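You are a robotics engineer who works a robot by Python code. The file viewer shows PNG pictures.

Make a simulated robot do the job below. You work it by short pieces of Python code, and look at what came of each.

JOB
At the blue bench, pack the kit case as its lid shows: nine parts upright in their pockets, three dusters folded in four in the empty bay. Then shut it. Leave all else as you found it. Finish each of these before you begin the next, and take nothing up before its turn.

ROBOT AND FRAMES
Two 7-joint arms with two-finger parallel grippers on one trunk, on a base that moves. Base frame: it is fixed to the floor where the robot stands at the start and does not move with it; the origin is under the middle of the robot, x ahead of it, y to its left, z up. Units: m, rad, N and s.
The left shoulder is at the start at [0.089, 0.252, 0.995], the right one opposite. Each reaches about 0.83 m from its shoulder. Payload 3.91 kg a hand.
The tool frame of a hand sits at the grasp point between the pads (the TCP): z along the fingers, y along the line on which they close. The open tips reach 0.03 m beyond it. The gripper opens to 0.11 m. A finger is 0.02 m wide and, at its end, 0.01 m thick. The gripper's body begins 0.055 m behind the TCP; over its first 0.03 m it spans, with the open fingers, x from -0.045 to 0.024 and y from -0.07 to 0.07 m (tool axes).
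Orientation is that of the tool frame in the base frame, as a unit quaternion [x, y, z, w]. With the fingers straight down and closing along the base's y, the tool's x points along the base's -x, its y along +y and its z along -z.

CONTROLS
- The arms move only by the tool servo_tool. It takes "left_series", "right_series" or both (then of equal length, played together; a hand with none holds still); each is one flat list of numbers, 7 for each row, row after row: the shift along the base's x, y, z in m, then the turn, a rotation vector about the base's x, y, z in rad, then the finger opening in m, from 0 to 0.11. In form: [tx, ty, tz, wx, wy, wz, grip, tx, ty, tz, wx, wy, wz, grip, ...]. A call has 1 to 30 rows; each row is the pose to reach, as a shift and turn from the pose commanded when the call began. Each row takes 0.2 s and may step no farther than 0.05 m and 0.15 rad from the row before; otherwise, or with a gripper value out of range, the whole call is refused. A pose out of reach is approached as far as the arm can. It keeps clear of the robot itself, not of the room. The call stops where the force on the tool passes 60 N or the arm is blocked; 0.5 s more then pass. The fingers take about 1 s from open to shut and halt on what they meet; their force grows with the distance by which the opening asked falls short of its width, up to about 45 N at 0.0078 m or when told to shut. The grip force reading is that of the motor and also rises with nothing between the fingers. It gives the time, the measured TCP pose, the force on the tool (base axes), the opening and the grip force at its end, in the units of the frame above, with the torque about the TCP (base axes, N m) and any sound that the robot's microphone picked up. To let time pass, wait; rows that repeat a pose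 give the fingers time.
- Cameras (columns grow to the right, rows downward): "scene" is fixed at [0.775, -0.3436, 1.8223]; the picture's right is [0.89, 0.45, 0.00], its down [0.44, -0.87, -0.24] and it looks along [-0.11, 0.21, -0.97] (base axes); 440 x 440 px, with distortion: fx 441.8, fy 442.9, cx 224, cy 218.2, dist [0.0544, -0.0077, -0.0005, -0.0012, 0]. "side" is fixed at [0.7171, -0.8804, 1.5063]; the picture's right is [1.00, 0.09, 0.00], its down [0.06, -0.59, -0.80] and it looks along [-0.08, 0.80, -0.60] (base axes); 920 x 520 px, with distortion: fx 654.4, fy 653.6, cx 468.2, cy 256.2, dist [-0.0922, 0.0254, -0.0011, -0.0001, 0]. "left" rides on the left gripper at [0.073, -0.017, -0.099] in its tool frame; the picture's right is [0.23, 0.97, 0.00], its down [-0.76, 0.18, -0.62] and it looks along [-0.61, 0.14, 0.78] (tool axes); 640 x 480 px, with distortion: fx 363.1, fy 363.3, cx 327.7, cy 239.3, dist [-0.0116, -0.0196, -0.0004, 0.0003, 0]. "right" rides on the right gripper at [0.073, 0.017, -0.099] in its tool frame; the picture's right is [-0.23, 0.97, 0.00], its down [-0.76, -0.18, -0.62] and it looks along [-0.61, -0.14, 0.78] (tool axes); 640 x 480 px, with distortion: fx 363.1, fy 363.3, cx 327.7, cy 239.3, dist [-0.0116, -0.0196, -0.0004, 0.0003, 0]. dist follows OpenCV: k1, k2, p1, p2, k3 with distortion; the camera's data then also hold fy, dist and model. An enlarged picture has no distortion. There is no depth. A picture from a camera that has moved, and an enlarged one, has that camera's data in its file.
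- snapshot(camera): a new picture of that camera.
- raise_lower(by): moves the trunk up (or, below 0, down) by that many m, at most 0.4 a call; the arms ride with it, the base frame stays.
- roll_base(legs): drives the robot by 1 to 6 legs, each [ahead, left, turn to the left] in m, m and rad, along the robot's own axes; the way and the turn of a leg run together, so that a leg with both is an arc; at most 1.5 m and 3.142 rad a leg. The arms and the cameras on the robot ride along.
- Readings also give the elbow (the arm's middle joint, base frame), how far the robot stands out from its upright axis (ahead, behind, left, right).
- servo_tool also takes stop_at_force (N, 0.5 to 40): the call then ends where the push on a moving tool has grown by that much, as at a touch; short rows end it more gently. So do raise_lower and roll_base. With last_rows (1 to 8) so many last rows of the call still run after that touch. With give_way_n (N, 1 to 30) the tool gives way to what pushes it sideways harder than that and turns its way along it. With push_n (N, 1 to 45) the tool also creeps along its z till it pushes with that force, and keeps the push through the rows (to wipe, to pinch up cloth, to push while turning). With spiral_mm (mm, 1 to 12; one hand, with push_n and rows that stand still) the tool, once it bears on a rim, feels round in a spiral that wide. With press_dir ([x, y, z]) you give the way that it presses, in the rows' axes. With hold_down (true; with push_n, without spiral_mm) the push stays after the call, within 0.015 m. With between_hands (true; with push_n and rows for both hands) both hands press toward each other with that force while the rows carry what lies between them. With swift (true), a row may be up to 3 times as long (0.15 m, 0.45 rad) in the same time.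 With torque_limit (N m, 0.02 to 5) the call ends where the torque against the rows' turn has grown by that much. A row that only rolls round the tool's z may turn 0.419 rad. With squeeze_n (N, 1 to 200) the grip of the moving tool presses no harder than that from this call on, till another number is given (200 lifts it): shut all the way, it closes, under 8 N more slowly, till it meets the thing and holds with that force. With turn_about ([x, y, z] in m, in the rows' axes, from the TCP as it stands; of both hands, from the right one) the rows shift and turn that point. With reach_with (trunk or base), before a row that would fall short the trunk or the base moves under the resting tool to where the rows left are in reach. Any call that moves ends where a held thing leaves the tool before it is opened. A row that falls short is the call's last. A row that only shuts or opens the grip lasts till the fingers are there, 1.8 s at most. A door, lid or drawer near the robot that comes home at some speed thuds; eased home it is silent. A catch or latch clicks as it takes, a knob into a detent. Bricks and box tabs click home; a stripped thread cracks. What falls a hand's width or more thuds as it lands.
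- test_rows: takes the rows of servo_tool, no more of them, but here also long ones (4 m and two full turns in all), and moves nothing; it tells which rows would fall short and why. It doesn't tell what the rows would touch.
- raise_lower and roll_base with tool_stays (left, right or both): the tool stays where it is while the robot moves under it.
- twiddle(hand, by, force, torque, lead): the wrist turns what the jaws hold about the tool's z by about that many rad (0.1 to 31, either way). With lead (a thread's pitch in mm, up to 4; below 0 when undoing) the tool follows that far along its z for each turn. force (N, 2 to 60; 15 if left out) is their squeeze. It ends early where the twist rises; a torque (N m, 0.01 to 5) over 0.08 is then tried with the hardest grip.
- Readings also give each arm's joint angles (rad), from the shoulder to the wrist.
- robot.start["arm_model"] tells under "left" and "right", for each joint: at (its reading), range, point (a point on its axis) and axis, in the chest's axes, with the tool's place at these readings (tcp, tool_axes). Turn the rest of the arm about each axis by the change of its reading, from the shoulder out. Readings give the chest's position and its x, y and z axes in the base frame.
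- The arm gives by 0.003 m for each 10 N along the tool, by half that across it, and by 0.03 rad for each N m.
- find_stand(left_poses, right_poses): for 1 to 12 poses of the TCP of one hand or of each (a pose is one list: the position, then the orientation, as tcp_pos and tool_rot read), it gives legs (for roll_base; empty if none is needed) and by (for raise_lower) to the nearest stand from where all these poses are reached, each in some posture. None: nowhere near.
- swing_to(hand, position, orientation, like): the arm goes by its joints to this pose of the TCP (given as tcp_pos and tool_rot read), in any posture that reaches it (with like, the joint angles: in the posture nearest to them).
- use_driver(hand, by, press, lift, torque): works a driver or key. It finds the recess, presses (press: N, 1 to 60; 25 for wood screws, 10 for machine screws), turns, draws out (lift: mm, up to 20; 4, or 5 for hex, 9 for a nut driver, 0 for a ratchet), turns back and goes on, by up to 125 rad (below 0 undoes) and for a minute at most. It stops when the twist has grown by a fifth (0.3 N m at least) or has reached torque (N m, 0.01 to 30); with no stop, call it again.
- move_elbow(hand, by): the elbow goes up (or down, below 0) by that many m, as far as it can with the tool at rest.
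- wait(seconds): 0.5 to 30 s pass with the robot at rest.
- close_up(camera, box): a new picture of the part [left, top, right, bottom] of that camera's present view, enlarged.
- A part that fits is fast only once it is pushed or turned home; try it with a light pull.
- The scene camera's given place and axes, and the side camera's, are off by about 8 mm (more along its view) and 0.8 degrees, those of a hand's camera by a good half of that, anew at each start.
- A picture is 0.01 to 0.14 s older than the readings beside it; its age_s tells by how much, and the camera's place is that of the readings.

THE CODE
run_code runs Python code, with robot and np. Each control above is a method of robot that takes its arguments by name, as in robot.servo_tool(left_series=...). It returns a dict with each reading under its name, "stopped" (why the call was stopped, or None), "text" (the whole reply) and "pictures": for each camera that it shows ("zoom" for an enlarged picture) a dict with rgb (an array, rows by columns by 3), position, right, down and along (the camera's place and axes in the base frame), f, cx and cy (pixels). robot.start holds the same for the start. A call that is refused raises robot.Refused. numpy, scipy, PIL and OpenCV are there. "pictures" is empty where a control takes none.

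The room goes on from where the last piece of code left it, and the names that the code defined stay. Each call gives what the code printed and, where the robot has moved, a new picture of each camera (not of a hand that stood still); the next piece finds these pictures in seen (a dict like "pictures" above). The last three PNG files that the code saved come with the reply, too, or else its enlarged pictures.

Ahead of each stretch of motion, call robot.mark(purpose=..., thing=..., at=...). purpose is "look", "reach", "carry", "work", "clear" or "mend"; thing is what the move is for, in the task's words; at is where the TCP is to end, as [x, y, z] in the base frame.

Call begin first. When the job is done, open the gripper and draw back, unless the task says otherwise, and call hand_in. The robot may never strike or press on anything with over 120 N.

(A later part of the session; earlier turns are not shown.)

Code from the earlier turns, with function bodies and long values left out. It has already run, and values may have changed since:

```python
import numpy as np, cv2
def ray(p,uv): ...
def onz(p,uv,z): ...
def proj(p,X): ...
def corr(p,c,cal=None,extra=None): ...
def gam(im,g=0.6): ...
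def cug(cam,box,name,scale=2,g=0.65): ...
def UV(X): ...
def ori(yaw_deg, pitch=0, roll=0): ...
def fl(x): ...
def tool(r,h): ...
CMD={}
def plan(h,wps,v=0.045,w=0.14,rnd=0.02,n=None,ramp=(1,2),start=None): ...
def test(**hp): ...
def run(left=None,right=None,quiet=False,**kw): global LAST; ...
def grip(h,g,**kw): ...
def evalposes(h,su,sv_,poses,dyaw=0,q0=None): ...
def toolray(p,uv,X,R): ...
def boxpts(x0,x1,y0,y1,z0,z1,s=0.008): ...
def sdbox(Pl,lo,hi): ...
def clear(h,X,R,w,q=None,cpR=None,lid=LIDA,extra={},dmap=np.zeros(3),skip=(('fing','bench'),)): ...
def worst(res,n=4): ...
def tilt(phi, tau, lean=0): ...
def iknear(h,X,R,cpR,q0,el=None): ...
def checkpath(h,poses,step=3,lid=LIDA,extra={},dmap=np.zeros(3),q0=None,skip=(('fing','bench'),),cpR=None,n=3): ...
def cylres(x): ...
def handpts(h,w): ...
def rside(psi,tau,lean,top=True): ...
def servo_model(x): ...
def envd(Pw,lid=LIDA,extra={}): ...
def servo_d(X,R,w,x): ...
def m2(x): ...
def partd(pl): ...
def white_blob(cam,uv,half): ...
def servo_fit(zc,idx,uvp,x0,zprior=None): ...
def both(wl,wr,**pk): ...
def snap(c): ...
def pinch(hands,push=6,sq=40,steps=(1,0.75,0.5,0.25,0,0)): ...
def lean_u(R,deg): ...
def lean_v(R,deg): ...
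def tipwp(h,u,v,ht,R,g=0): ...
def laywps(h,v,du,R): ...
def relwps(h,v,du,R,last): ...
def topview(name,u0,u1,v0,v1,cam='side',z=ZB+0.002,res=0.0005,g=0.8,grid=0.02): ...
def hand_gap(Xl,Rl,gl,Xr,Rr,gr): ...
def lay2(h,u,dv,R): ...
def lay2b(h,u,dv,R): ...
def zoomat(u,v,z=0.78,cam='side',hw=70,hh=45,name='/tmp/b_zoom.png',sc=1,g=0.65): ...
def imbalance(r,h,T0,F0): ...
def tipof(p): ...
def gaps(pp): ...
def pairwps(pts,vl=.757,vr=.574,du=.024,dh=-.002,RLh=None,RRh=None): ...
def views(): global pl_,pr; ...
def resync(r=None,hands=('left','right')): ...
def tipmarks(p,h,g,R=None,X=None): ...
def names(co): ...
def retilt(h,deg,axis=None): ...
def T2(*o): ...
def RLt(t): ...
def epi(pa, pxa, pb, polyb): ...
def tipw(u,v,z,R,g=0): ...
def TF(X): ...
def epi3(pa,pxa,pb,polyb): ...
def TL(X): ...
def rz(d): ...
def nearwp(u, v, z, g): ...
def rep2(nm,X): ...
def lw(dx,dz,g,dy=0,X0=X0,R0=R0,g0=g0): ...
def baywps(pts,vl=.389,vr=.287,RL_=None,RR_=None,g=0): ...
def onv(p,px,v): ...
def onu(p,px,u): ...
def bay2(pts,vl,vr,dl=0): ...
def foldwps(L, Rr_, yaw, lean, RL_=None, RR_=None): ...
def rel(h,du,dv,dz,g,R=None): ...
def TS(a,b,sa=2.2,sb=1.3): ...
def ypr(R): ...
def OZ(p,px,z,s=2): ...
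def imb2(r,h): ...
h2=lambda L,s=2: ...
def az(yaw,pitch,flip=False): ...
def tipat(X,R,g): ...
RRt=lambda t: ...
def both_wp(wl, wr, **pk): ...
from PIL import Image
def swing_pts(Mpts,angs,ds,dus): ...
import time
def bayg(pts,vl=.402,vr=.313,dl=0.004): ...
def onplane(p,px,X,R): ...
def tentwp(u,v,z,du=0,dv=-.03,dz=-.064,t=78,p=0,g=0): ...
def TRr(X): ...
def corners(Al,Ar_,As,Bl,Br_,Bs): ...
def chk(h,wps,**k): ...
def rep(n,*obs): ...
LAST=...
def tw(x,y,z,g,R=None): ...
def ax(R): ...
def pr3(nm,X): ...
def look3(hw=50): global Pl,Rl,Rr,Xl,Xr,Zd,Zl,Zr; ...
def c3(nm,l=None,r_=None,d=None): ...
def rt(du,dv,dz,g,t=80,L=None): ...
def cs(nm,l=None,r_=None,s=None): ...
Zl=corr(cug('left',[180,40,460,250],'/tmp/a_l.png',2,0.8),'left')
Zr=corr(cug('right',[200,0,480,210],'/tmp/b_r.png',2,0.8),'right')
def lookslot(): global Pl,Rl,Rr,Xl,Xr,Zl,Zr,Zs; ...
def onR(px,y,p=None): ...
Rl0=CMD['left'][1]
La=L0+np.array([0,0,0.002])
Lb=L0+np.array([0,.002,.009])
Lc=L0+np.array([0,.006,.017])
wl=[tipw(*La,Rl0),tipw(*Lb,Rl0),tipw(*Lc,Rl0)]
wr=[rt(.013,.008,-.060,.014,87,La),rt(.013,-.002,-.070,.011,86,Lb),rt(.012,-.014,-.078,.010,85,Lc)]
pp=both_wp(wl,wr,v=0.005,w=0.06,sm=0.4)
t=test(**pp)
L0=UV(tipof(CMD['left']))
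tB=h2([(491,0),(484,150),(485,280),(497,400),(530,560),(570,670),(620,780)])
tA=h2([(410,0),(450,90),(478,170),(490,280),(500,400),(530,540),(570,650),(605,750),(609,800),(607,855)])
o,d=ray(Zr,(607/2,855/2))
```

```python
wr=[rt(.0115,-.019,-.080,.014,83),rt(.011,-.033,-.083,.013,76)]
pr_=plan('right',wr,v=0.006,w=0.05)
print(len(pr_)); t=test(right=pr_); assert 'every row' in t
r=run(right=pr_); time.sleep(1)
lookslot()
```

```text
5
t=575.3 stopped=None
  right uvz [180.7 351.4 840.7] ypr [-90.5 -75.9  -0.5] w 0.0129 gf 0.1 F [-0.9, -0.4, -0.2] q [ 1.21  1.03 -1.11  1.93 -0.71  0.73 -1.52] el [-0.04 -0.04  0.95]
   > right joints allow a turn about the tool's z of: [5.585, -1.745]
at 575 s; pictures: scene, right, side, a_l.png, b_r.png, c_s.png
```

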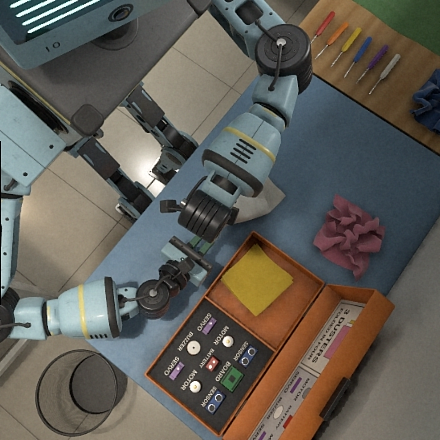

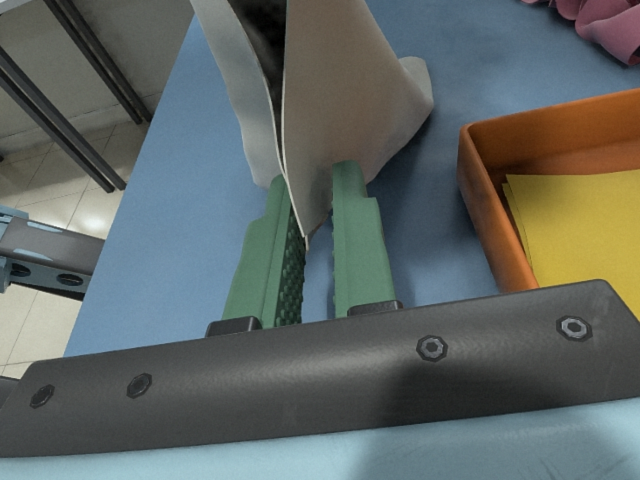

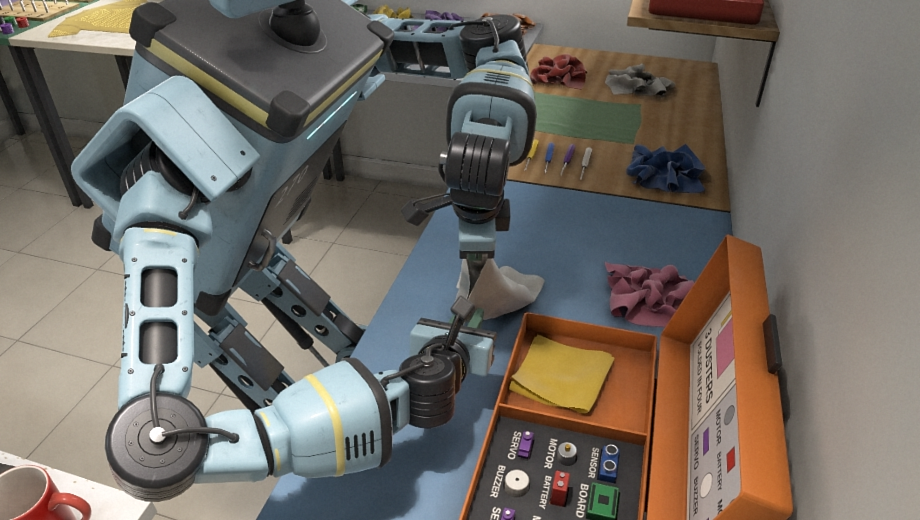

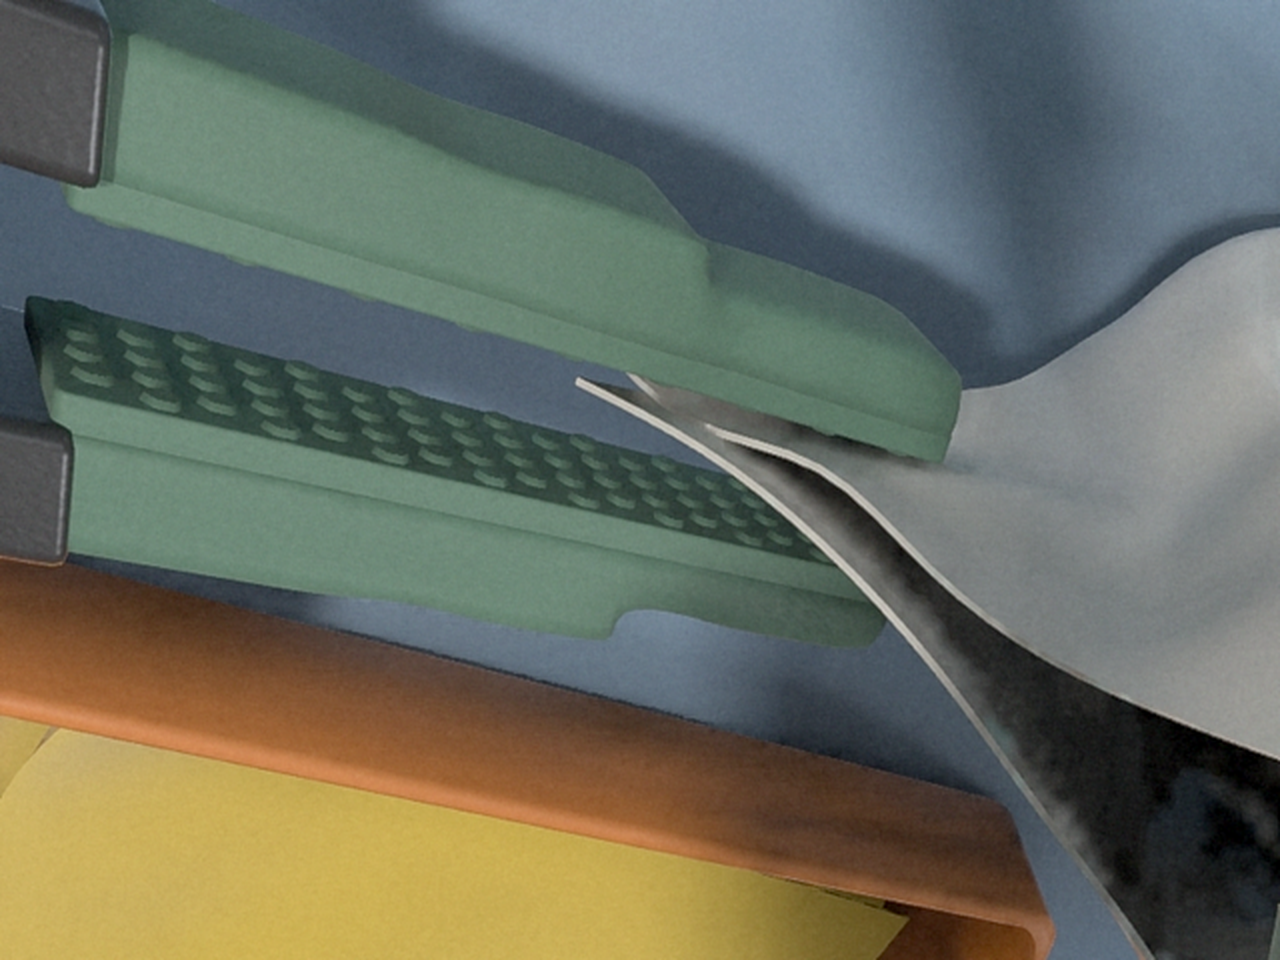

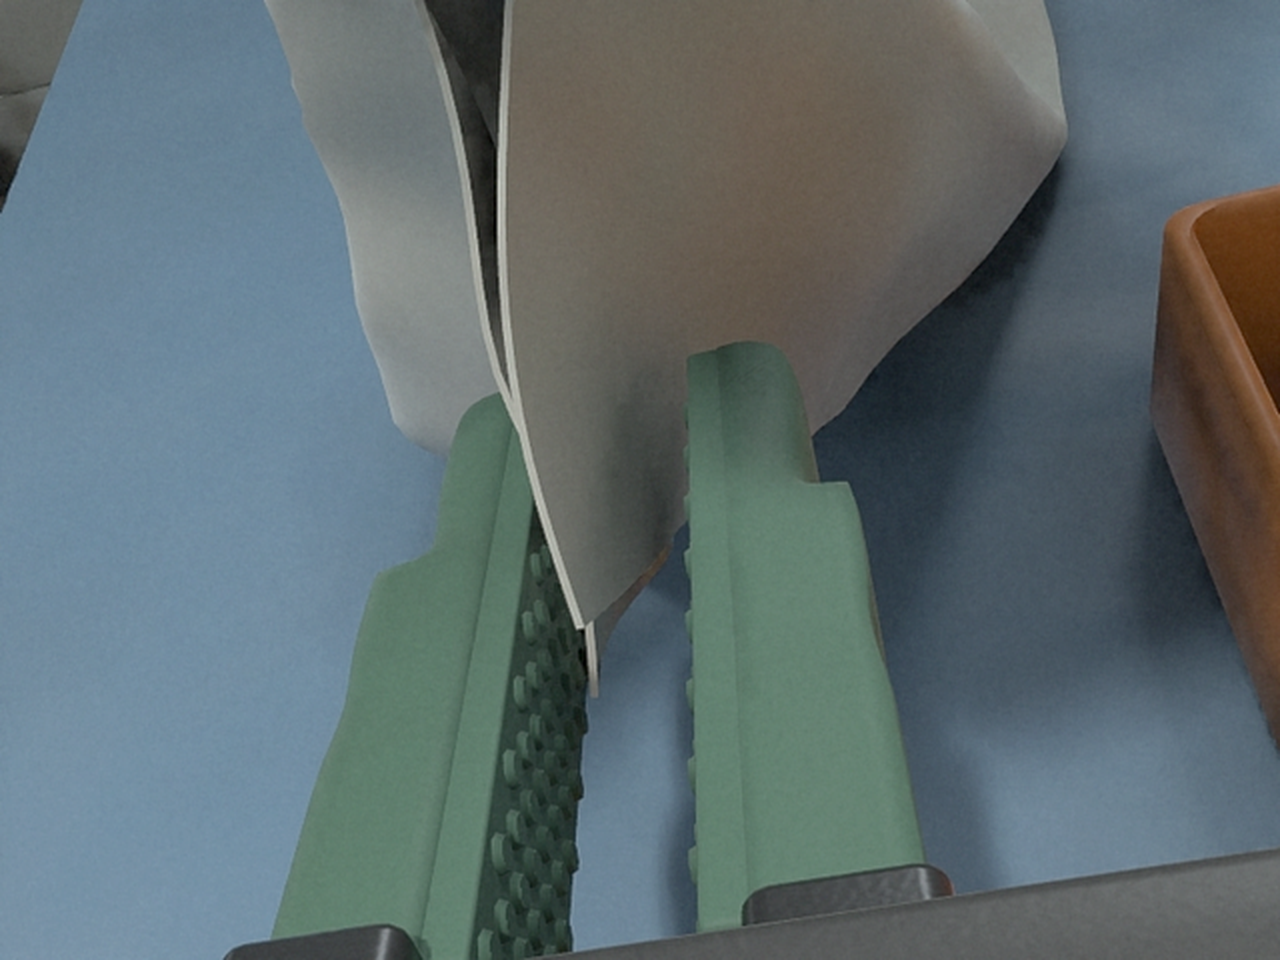

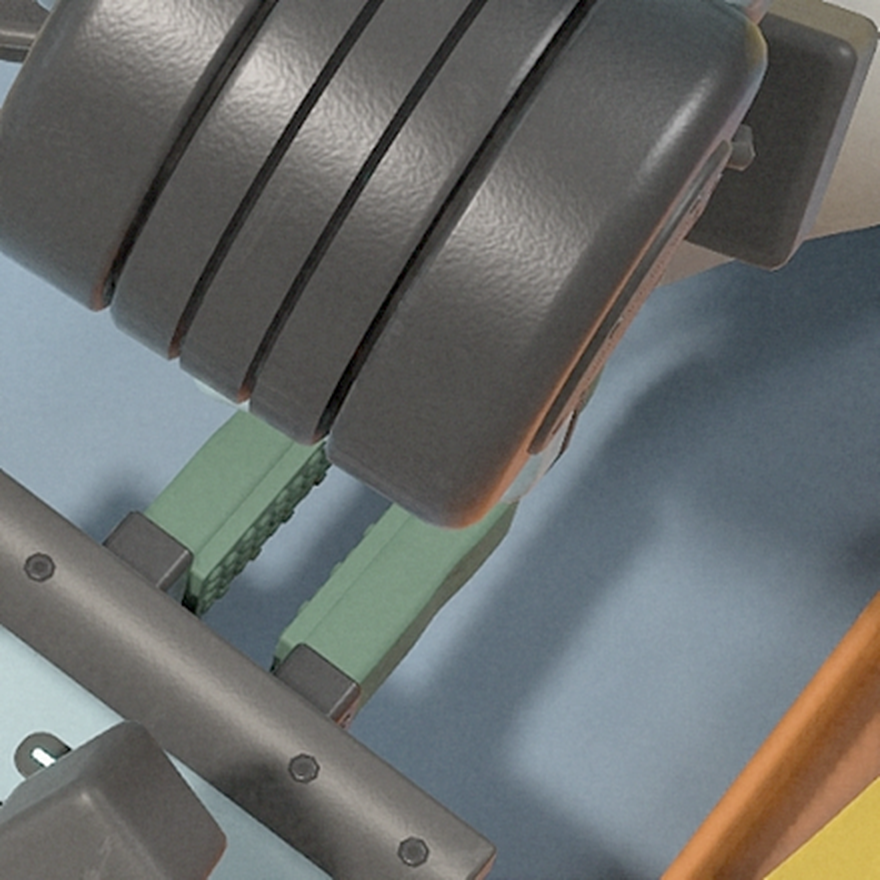

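```python
cs('B',(577,381),(583,627)); cs('A',(620,360),(595,695))
RLg=lean_v(ori(12,-5),-22); RRg=RRt(27)
Mp=[(.173,.416,.955),(.178,.415,1.01),(.183,.405,1.064)]
Cp=swing_pts(Mp,[38,62,84],[.089,.088,.087],[.010,.008,.006])
wl=[tipw(*Mp[0],lean_v(ori(14,-7),12)),tipw(*Mp[1],lean_v(ori(13,-6),-6)),tipw(*Mp[2],RLg)]
wr=[tipw(*Cp[0],RRt(63)),tipw(*Cp[1],RRt(44)),tipw(*Cp[2],RRg)]
robot.mark(purpose='reach',thing='two corners of the grey duster',at=fl(CMD['right'][0]))
r=grip('right',0,squeeze_n=40)
print(r['right_gripper_width'])
pp=both_wp(wl,wr,v=0.024,w=0.11)
print(len(pp['left']),gaps(pp)); t=test(**pp); print(t); assert 'every row' in t
assert r['right_gripper_width']>0.0015
robot.mark(purpose='work',thing='fold the grey duster in half',at=fl(pp['right'][-1][0]))
r=run(**pp); time.sleep(2.5)
Z=zoomat(.19,.36,.92,'side',75,100,'/tmp/b_zoom.png',1.5,0.7)
Zl=corr(cug('left',[0,0,480,300],'/tmp/a_l.png',1.5,0.7),'left')
Zr=corr(cug('right',[200,0,460,280],'/tmp/c_r.png',1.5,0.7),'right')
```

```text
B rel left tip [  5. -66. -73.] 99 in right [ 0.3 -5.2 -7.8] [0.0017, 0.0017]
A rel left tip [  4. -63. -86.] 107 in right [-11.1  -6.3  -1.7] [0.0001, 0.0001]
t=575.8 stopped=None
  right uvz [181.2 351.9 840.6] ypr [-90.4 -75.9  -0.6] w 0.0021 gf 42.7 F [-1.0, 0.0, -0.2] q [ 1.21  1.03 -1.11  1.93 -0.71  0.73 -1.52] el [-0.04 -0.04  0.95]
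   > right joints allow a turn about the tool's z of: [5.585, -1.745]
0.0021
12 [(45, 89), (46, 88), (46, 88), (46, 87), (46, 87), (46, 87), (46, 87), (46, 86), (45, 86), (45, 86), (46, 86), (46, 87)]
every row is in reach
t=578.9 stopped=None
  left uvz [ 185.   415.1 1088. ] ypr [  9.6  -8.9 -21.8] w 0.0018 gf 44.6 F [-0.8, 0.1, 0.5] q [ 2.32  0.22 -1.33  1.65 -1.21  1.44 -1.44] el [0.15 0.78 1.17]
  right uvz [ 188.9  305.8 1079.1] ypr [-90.2 -26.9   0.1] w 0.0021 gf 43.0 F [-0.2, 0.0, 0.1] q [ 2.19  0.95 -1.18  2.01 -1.12  1.53 -0.41] el [ 0.04 -0.02  1.13]
   > left joints allow a turn about the tool's z of: [1.571, -4.887] | right joints allow a turn about the tool's z of: [3.491, -2.618]
at 580 s; pictures: scene, right, left, side, b_zoom.png, a_l.png, c_r.png
```

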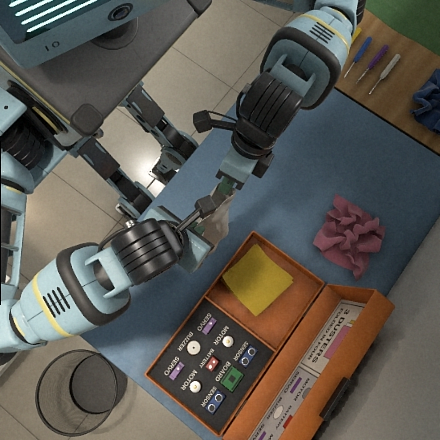

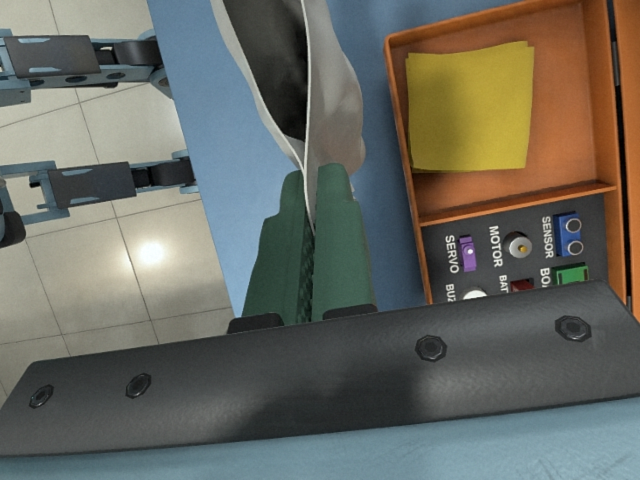

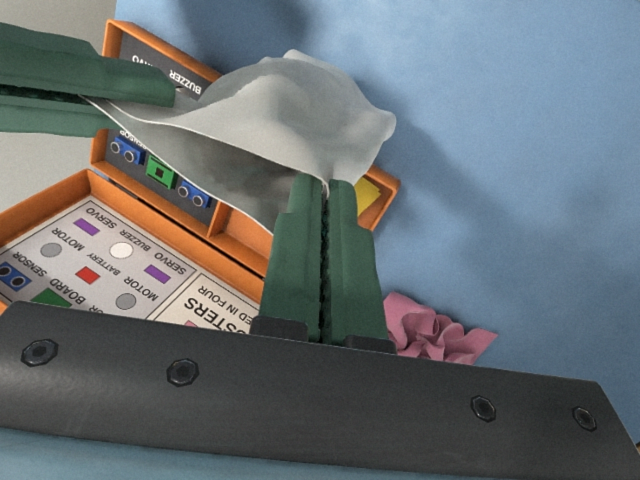

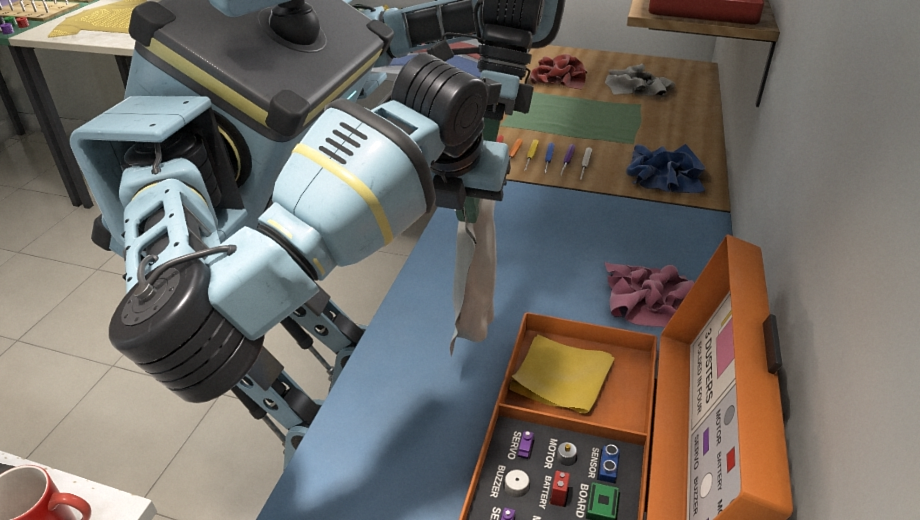

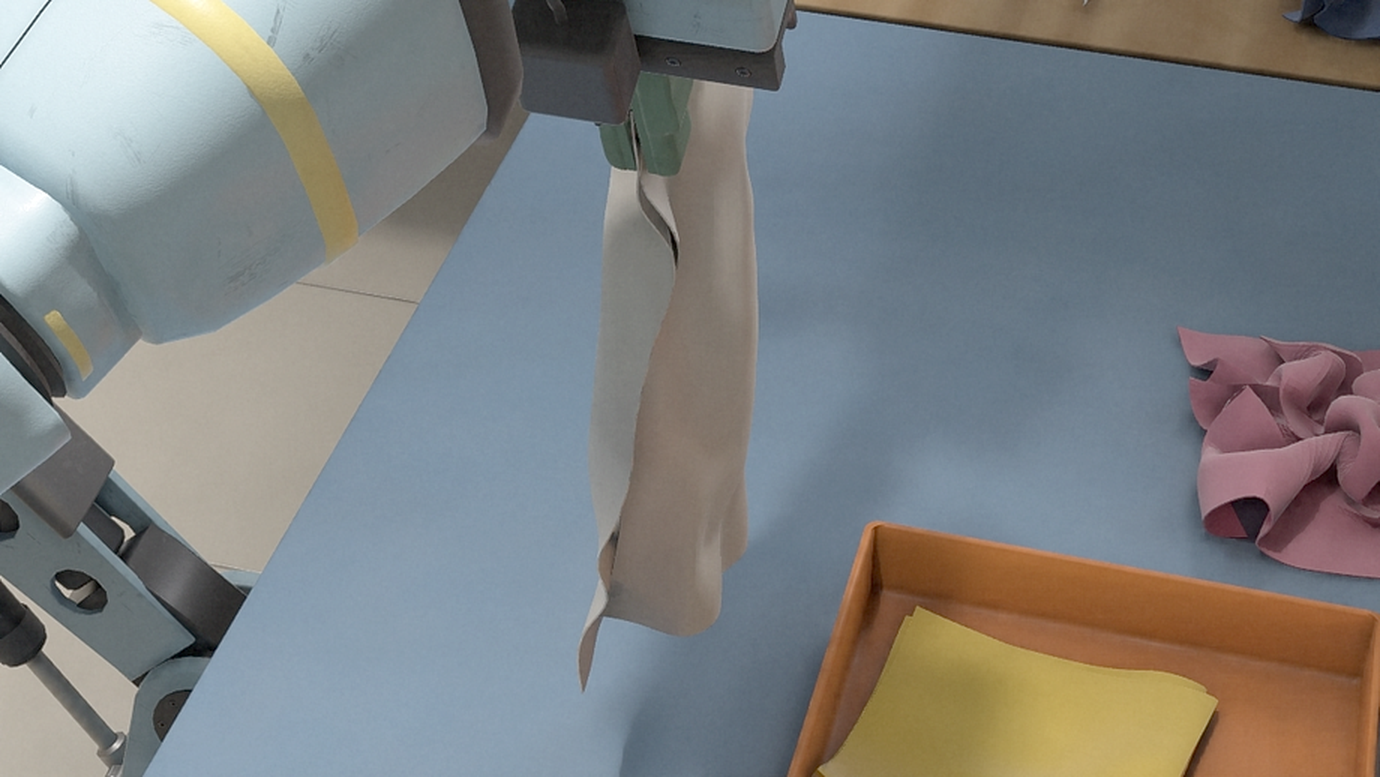

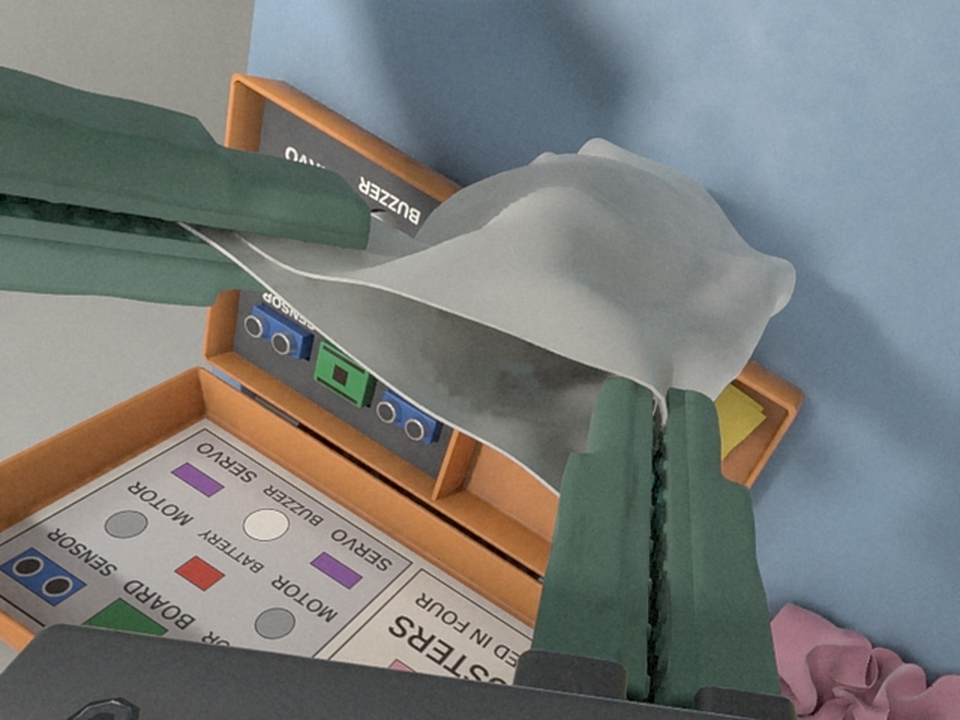

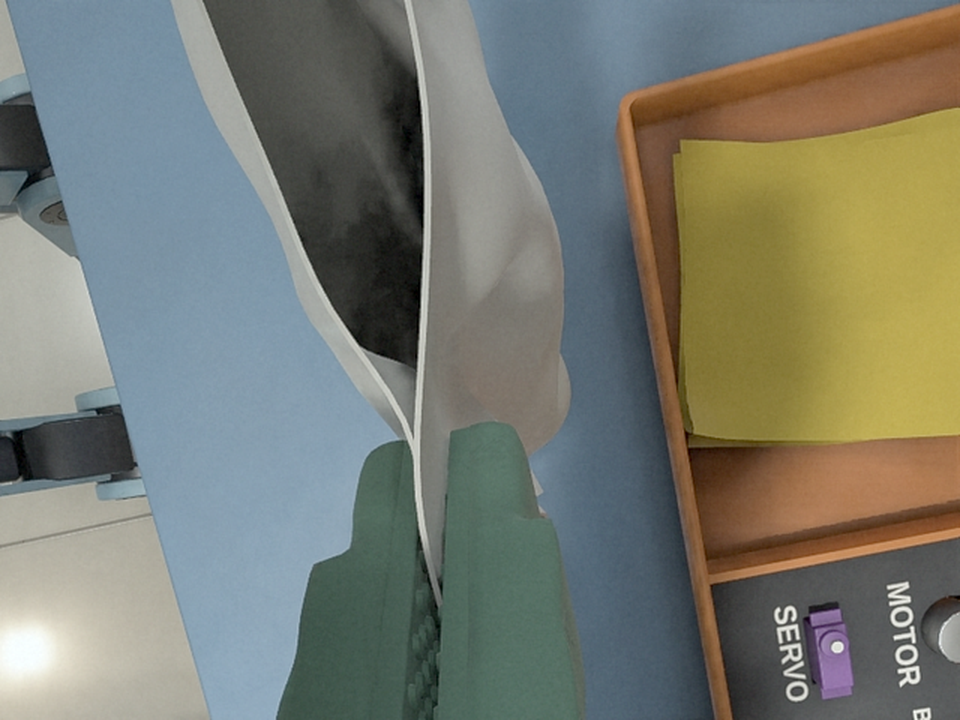

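```python
Xl,Rl=tool(LAST,'left'); Xr,Rr=tool(LAST,'right')
Z=zoomat(.19,.35,.82,'side',36,30,'/tmp/b_zoom.png',1.3,0.7)
Zr=corr(cug('right',[320,150,400,230],'/tmp/c_r.png',2,0.7),'right')
Zs=zoomat(.19,.36,.83,'scene',30,30,'/tmp/a_s.png',2,0.7)
```

```text
at 580 s; pictures: b_zoom.png, c_r.png, a_s.png
```

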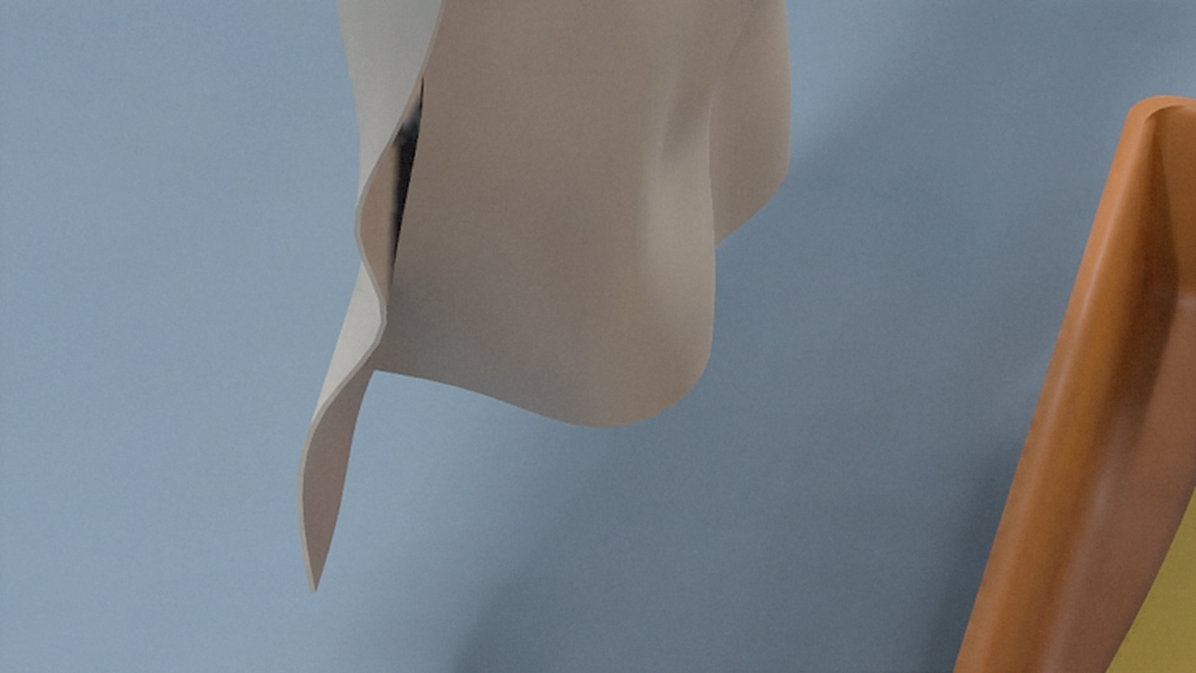

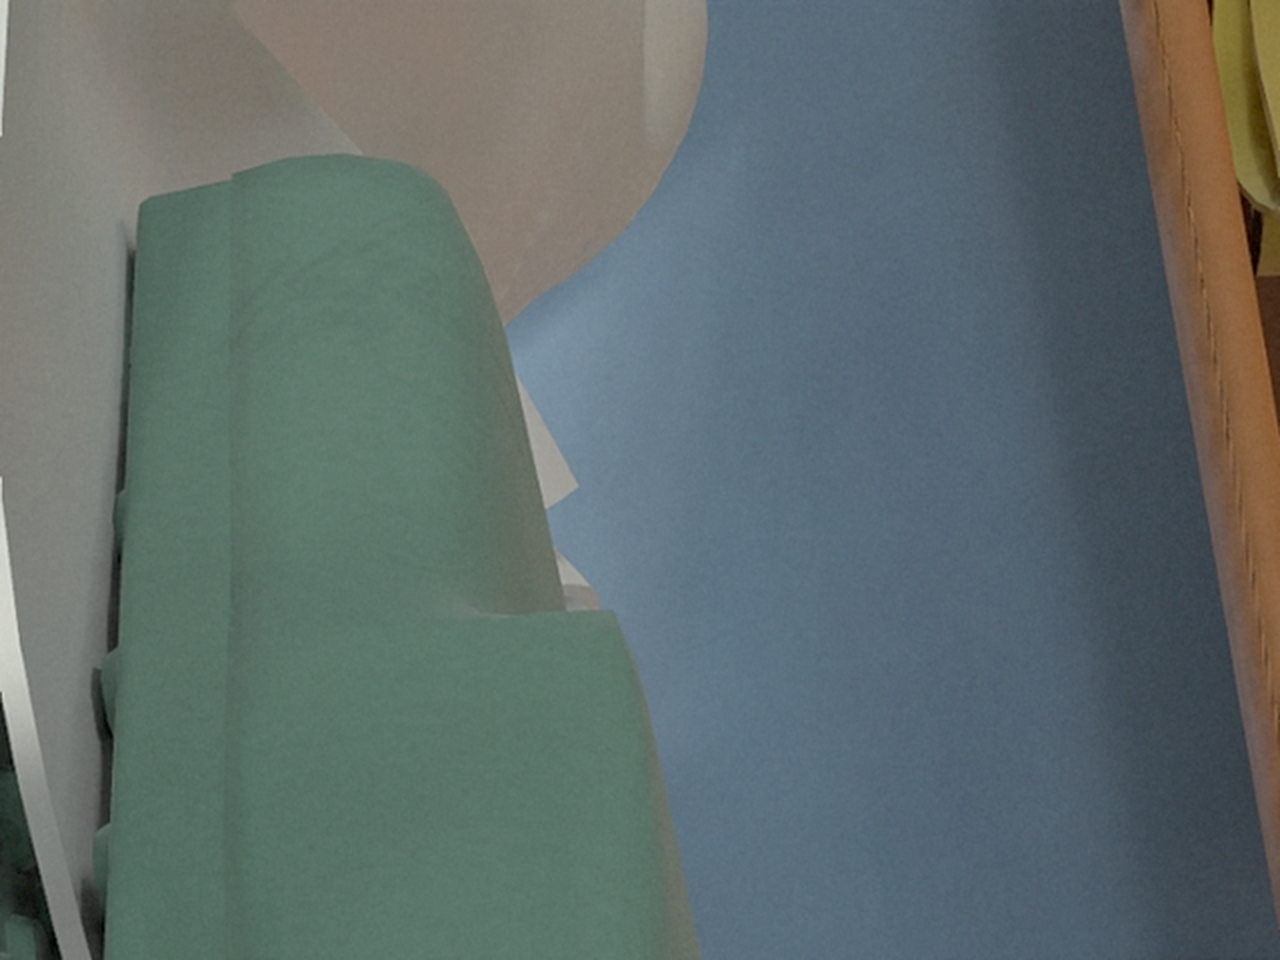

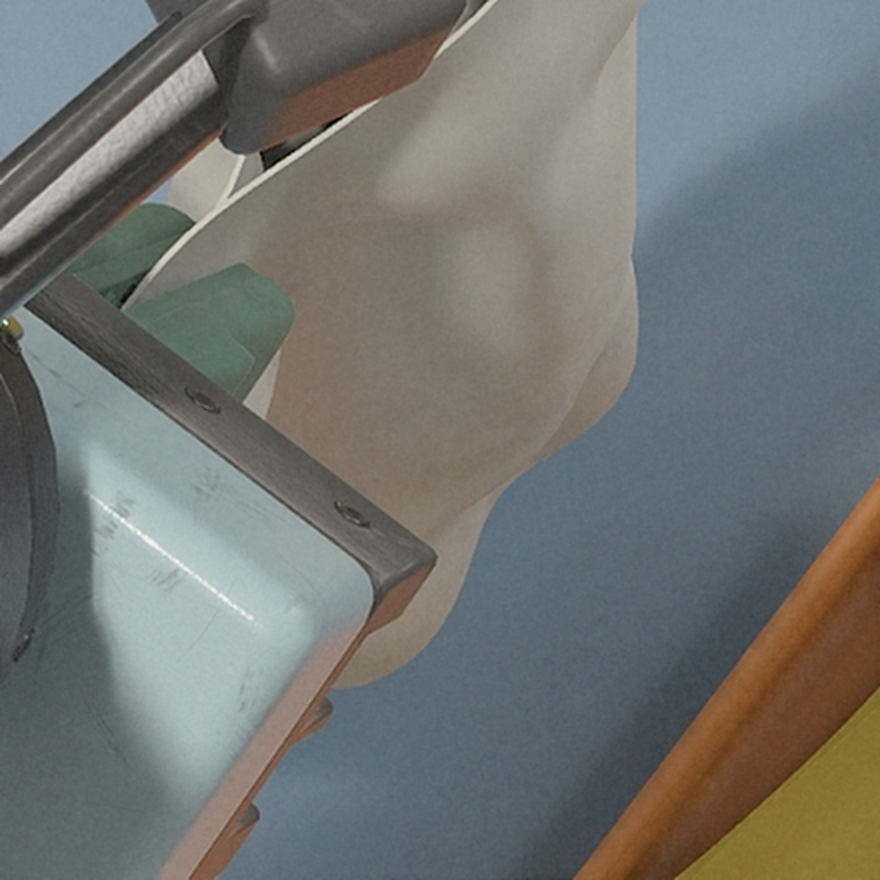

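```python
print('A',T2((Z,(314/1.3,590/1.3)),(Zr,(289,243.5))))
print('B bulge',T2((Z,(712/1.3,350/1.3)),(Zr,(705/2,40/2))))
for z in (.81,.82,.83):
    print(z,[np.round(UV(onz(Z,(p[0]/1.3,p[1]/1.3),z))*1000)[:2].tolist() for p in ((314,590),(374,370),(500,402),(610,427),(700,378),(716,246),(788,175))])
for z in (.81,.82,.83):
    print(z,[np.round(UV(onz(Zs,(p[0]/2,p[1]/2),z))*1000)[:2].tolist() for p in ((340,687),(430,640),(480,520),(560,445),(635,360))])
```

```text
A (array([180., 293., 825.]), [0.0115, 0.0115])
B bulge (array([209., 330., 841.]), [0.0011, 0.0011])
0.81 [[164.0, 304.0], [160.0, 346.0], [178.0, 344.0], [193.0, 344.0], [203.0, 356.0], [198.0, 381.0], [204.0, 398.0]]
0.82 [[167.0, 295.0], [163.0, 336.0], [181.0, 334.0], [196.0, 334.0], [205.0, 346.0], [201.0, 371.0], [207.0, 387.0]]
0.83 [[170.0, 286.0], [166.0, 326.0], [184.0, 325.0], [199.0, 324.0], [208.0, 336.0], [203.0, 361.0], [209.0, 377.0]]
0.81 [[199.0, 322.0], [206.0, 336.0], [200.0, 357.0], [203.0, 374.0], [204.0, 393.0]]
0.82 [[200.0, 321.0], [207.0, 335.0], [202.0, 355.0], [204.0, 373.0], [205.0, 391.0]]
0.83 [[202.0, 319.0], [208.0, 334.0], [203.0, 354.0], [206.0, 371.0], [207.0, 389.0]]
at 580 s; pictures: none, as the robot has not moved
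```

```python
def pair(u,v,z,sp=.088,dl=.009,du=.006,RL=None,RR=None):
    return tipw(u,v,z,RL or RLg),tipw(u+du,v-sp,z-dl,RR or RRg)
P_=[pair(.180,.372,1.02),pair(.180,.366,.998),pair(.181,.385,.995),pair(.183,.412,.996)]
pp=both_wp([p[0] for p in P_],[p[1] for p in P_],v=0.012,w=0.1,sm=0.6)
print(len(pp['left']),gaps(pp)[::3]); t=test(**pp); print(t); assert 'every row' in t
robot.mark(purpose='work',thing='smooth the hem of the grey duster',at=fl(pp['right'][-1][0]))
r=run(**pp); time.sleep(1.5)
Z=zoomat(.185,.34,.81,'side',45,38,'/tmp/b_zoom.png',1.3,0.7)
Zs=zoomat(.19,.35,.80,'scene',35,35,'/tmp/a_s.png',2,0.7)
```

```text
12 [(46, 87), (47, 88), (48, 88), (48, 88)]
every row is in reach
t=582.4 stopped=None
  left uvz [ 185.1  421.8 1020. ] ypr [  9.6  -8.9 -21.8] w 0.0018 gf 45.4 F [-0.9, -0.4, 0.5] q [ 2.23  0.27 -1.41  1.76 -1.3   1.34 -1.44] el [0.15 0.8  1.14]
  right uvz [ 188.9  312.2 1010.7] ypr [-90.2 -26.9   0.1] w 0.0021 gf 42.9 F [-0.8, 0.0, 0.5] q [ 2.07  0.98 -1.25  2.1  -1.24  1.41 -0.43] el [ 0.04 -0.03  1.1 ]
   > left joints allow a turn about the tool's z of: [1.571, -5.061] | right joints allow a turn about the tool's z of: [3.491, -2.618]
at 583 s; pictures: scene, right, left, side, b_zoom.png, a_s.png
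```

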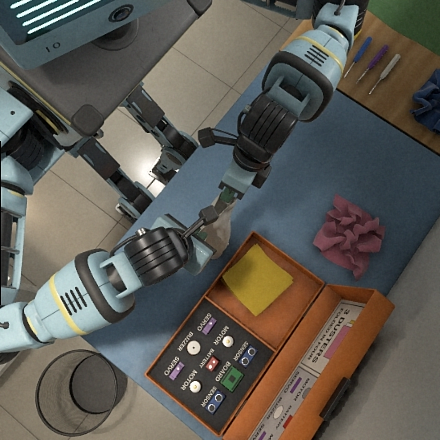

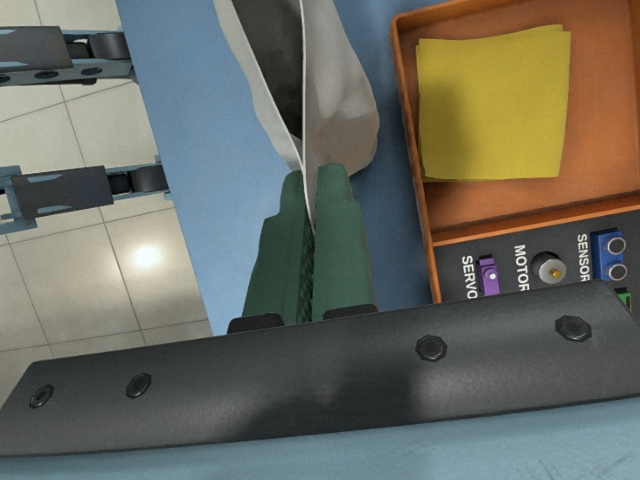

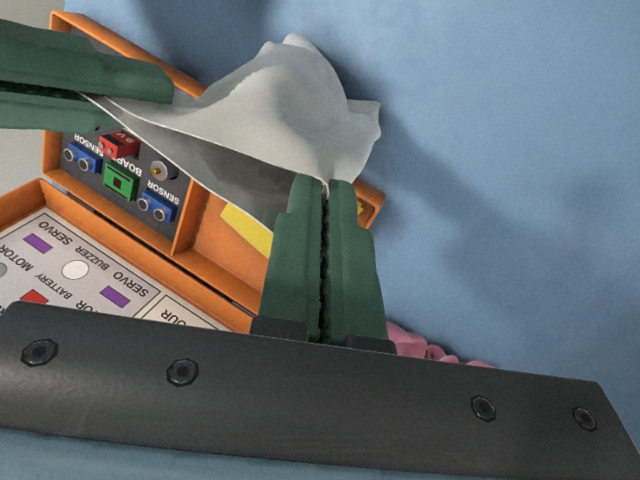

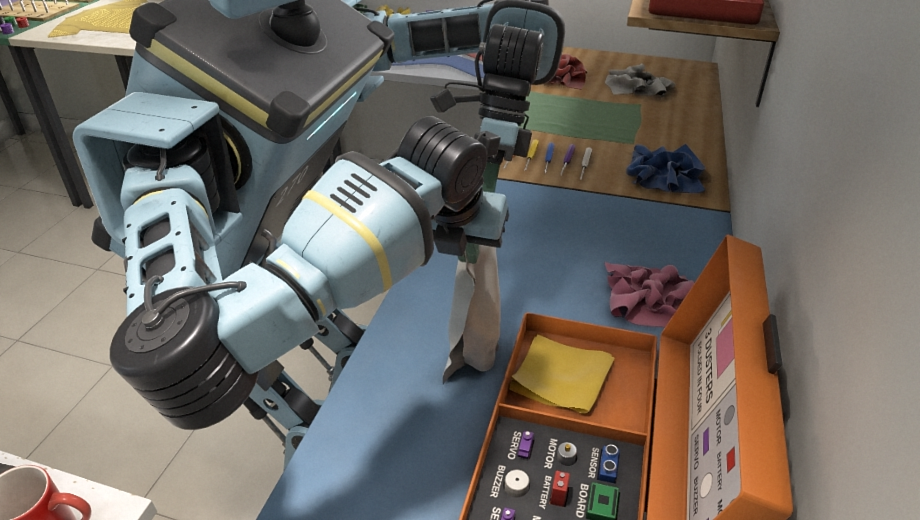

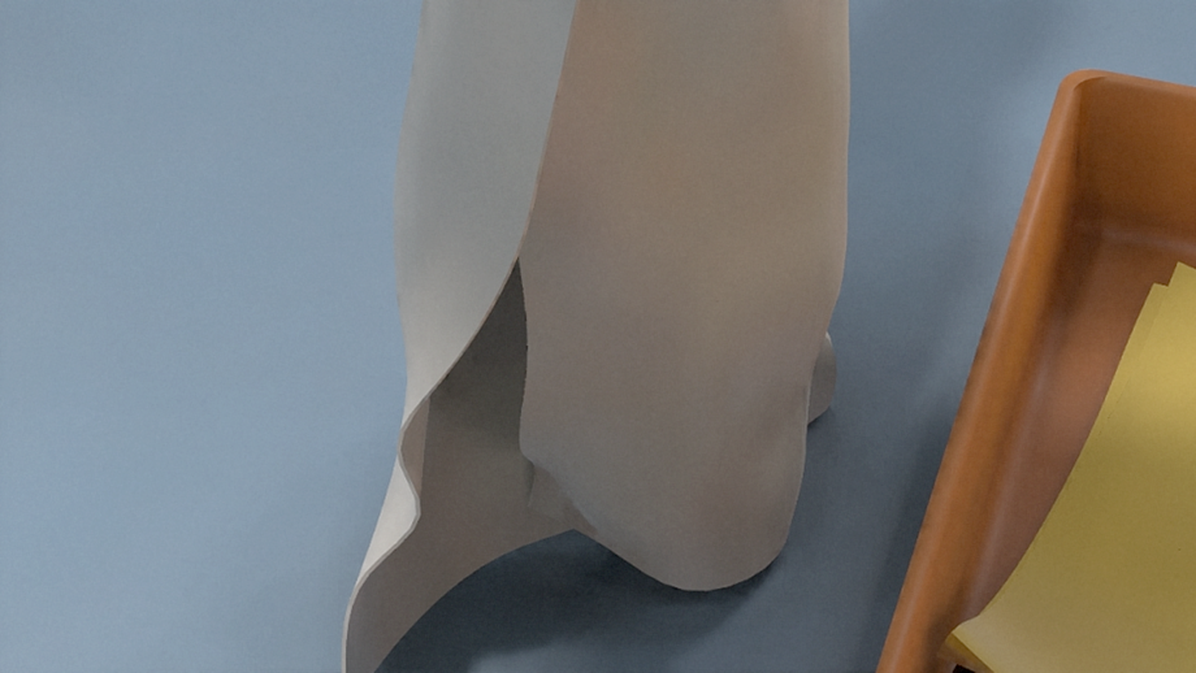

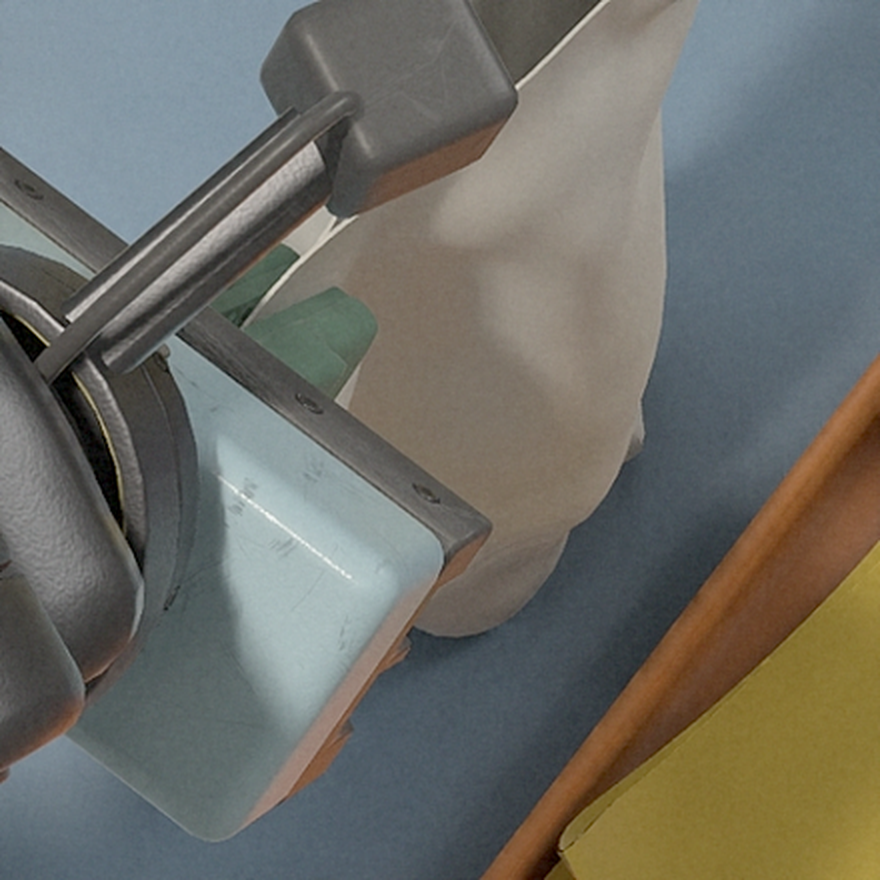

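```python
P_=[pair(.183,.405,1.055)]
pp=both([p[0] for p in P_],[p[1] for p in P_],v=0.03)
print(len(pp['left'])); t=test(**pp); assert 'every row' in t
robot.mark(purpose='mend',thing='curled corner of the grey duster',at=fl(pp['right'][-1][0]))
r=run(**pp); time.sleep(3)
Z=zoomat(.185,.34,.87,'side',62,55,'/tmp/b_zoom.png',1.3,0.7)
```

```text
4
t=584.0 stopped=None
  left uvz [ 185.4  415.6 1079.5] ypr [  9.6  -8.9 -21.7] w 0.0018 gf 44.8 F [-0.9, -0.1, 0.5] q [ 2.33  0.23 -1.36  1.66 -1.21  1.42 -1.45] el [0.15 0.78 1.17]
  right uvz [ 189.   305.2 1069.8] ypr [-90.1 -26.8   0.1] w 0.0021 gf 43.3 F [-0.6, 0.2, -0.3] q [ 2.17  0.96 -1.19  2.03 -1.13  1.52 -0.41] el [ 0.04 -0.02  1.12]
   > left joints allow a turn about the tool's z of: [1.571, -4.887] | right joints allow a turn about the tool's z of: [3.491, -2.618]
at 585 s; pictures: scene, right, left, side, b_zoom.png
```

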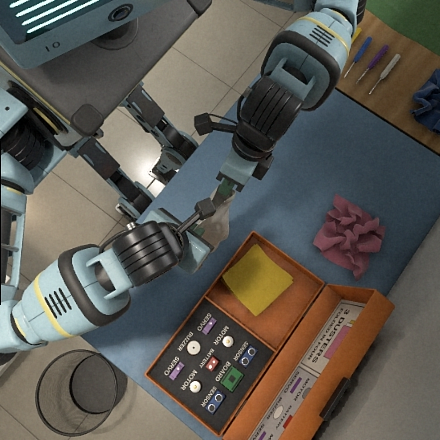

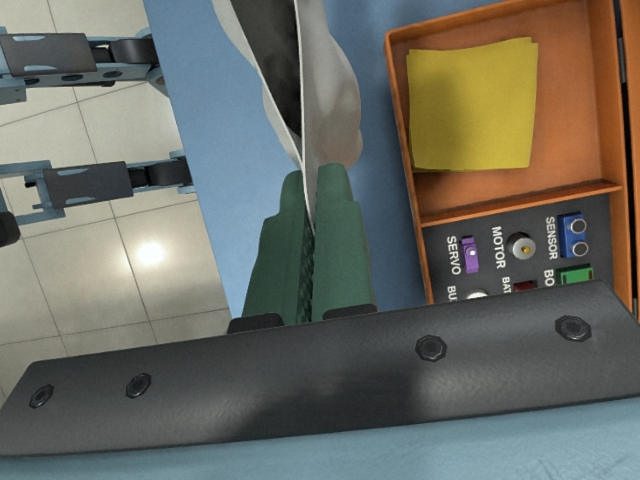

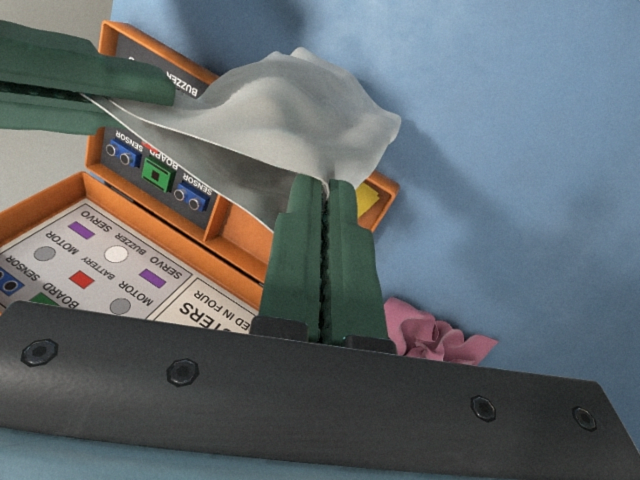

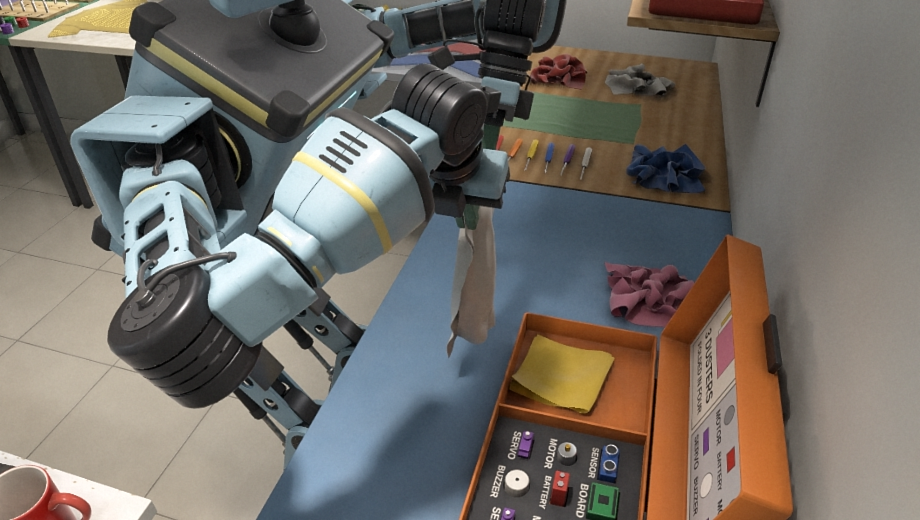

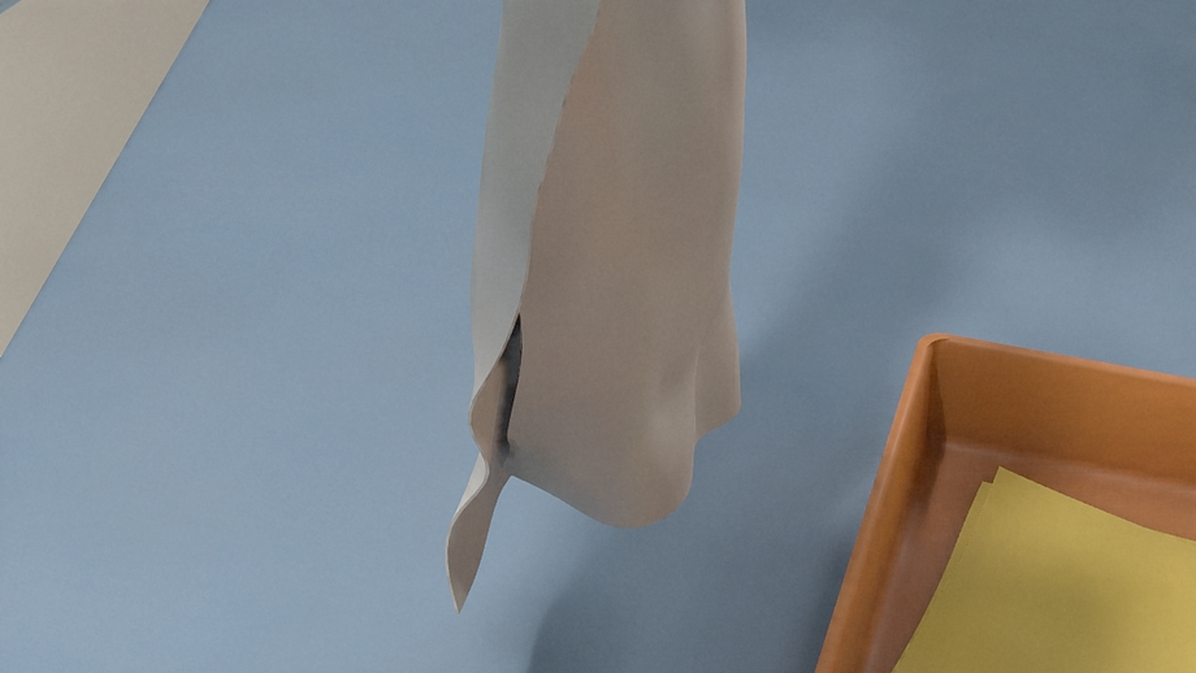

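```python
print(UV(np.zeros(3)))
print([l for l in LAST['text'].split('\n') if 'stands out' in l or 'chest' in l or 'robot x' in l or 'trunk' in l])
p=snap('side'); Image.fromarray(gam(p['rgb'],0.7)).resize((1840,1040),Image.LANCZOS).save('/tmp/a_side.png')
p=snap('scene'); Image.fromarray(gam(p['rgb'],0.7)).resize((1100,1100),Image.LANCZOS).save('/tmp/b_scene.png')
```

```text
[-0.4873  0.4022  0.    ]
['trunk travel left (down, up): [-0.357, 0.157]', 'robot x, y, heading: [0.2552, 0.0351, -0.18]', 'stands out: [0.5, 0.3, 0.36, 0.58]', 'chest position: [0.3076, 0.0289, 1.1031]', 'chest axes: [[0.8497, -0.1552, -0.5039], [0.1797, 0.9837, 0.0], [0.4957, -0.0905, 0.8638]]']
at 585 s; pictures: a_side.png, b_scene.png
```

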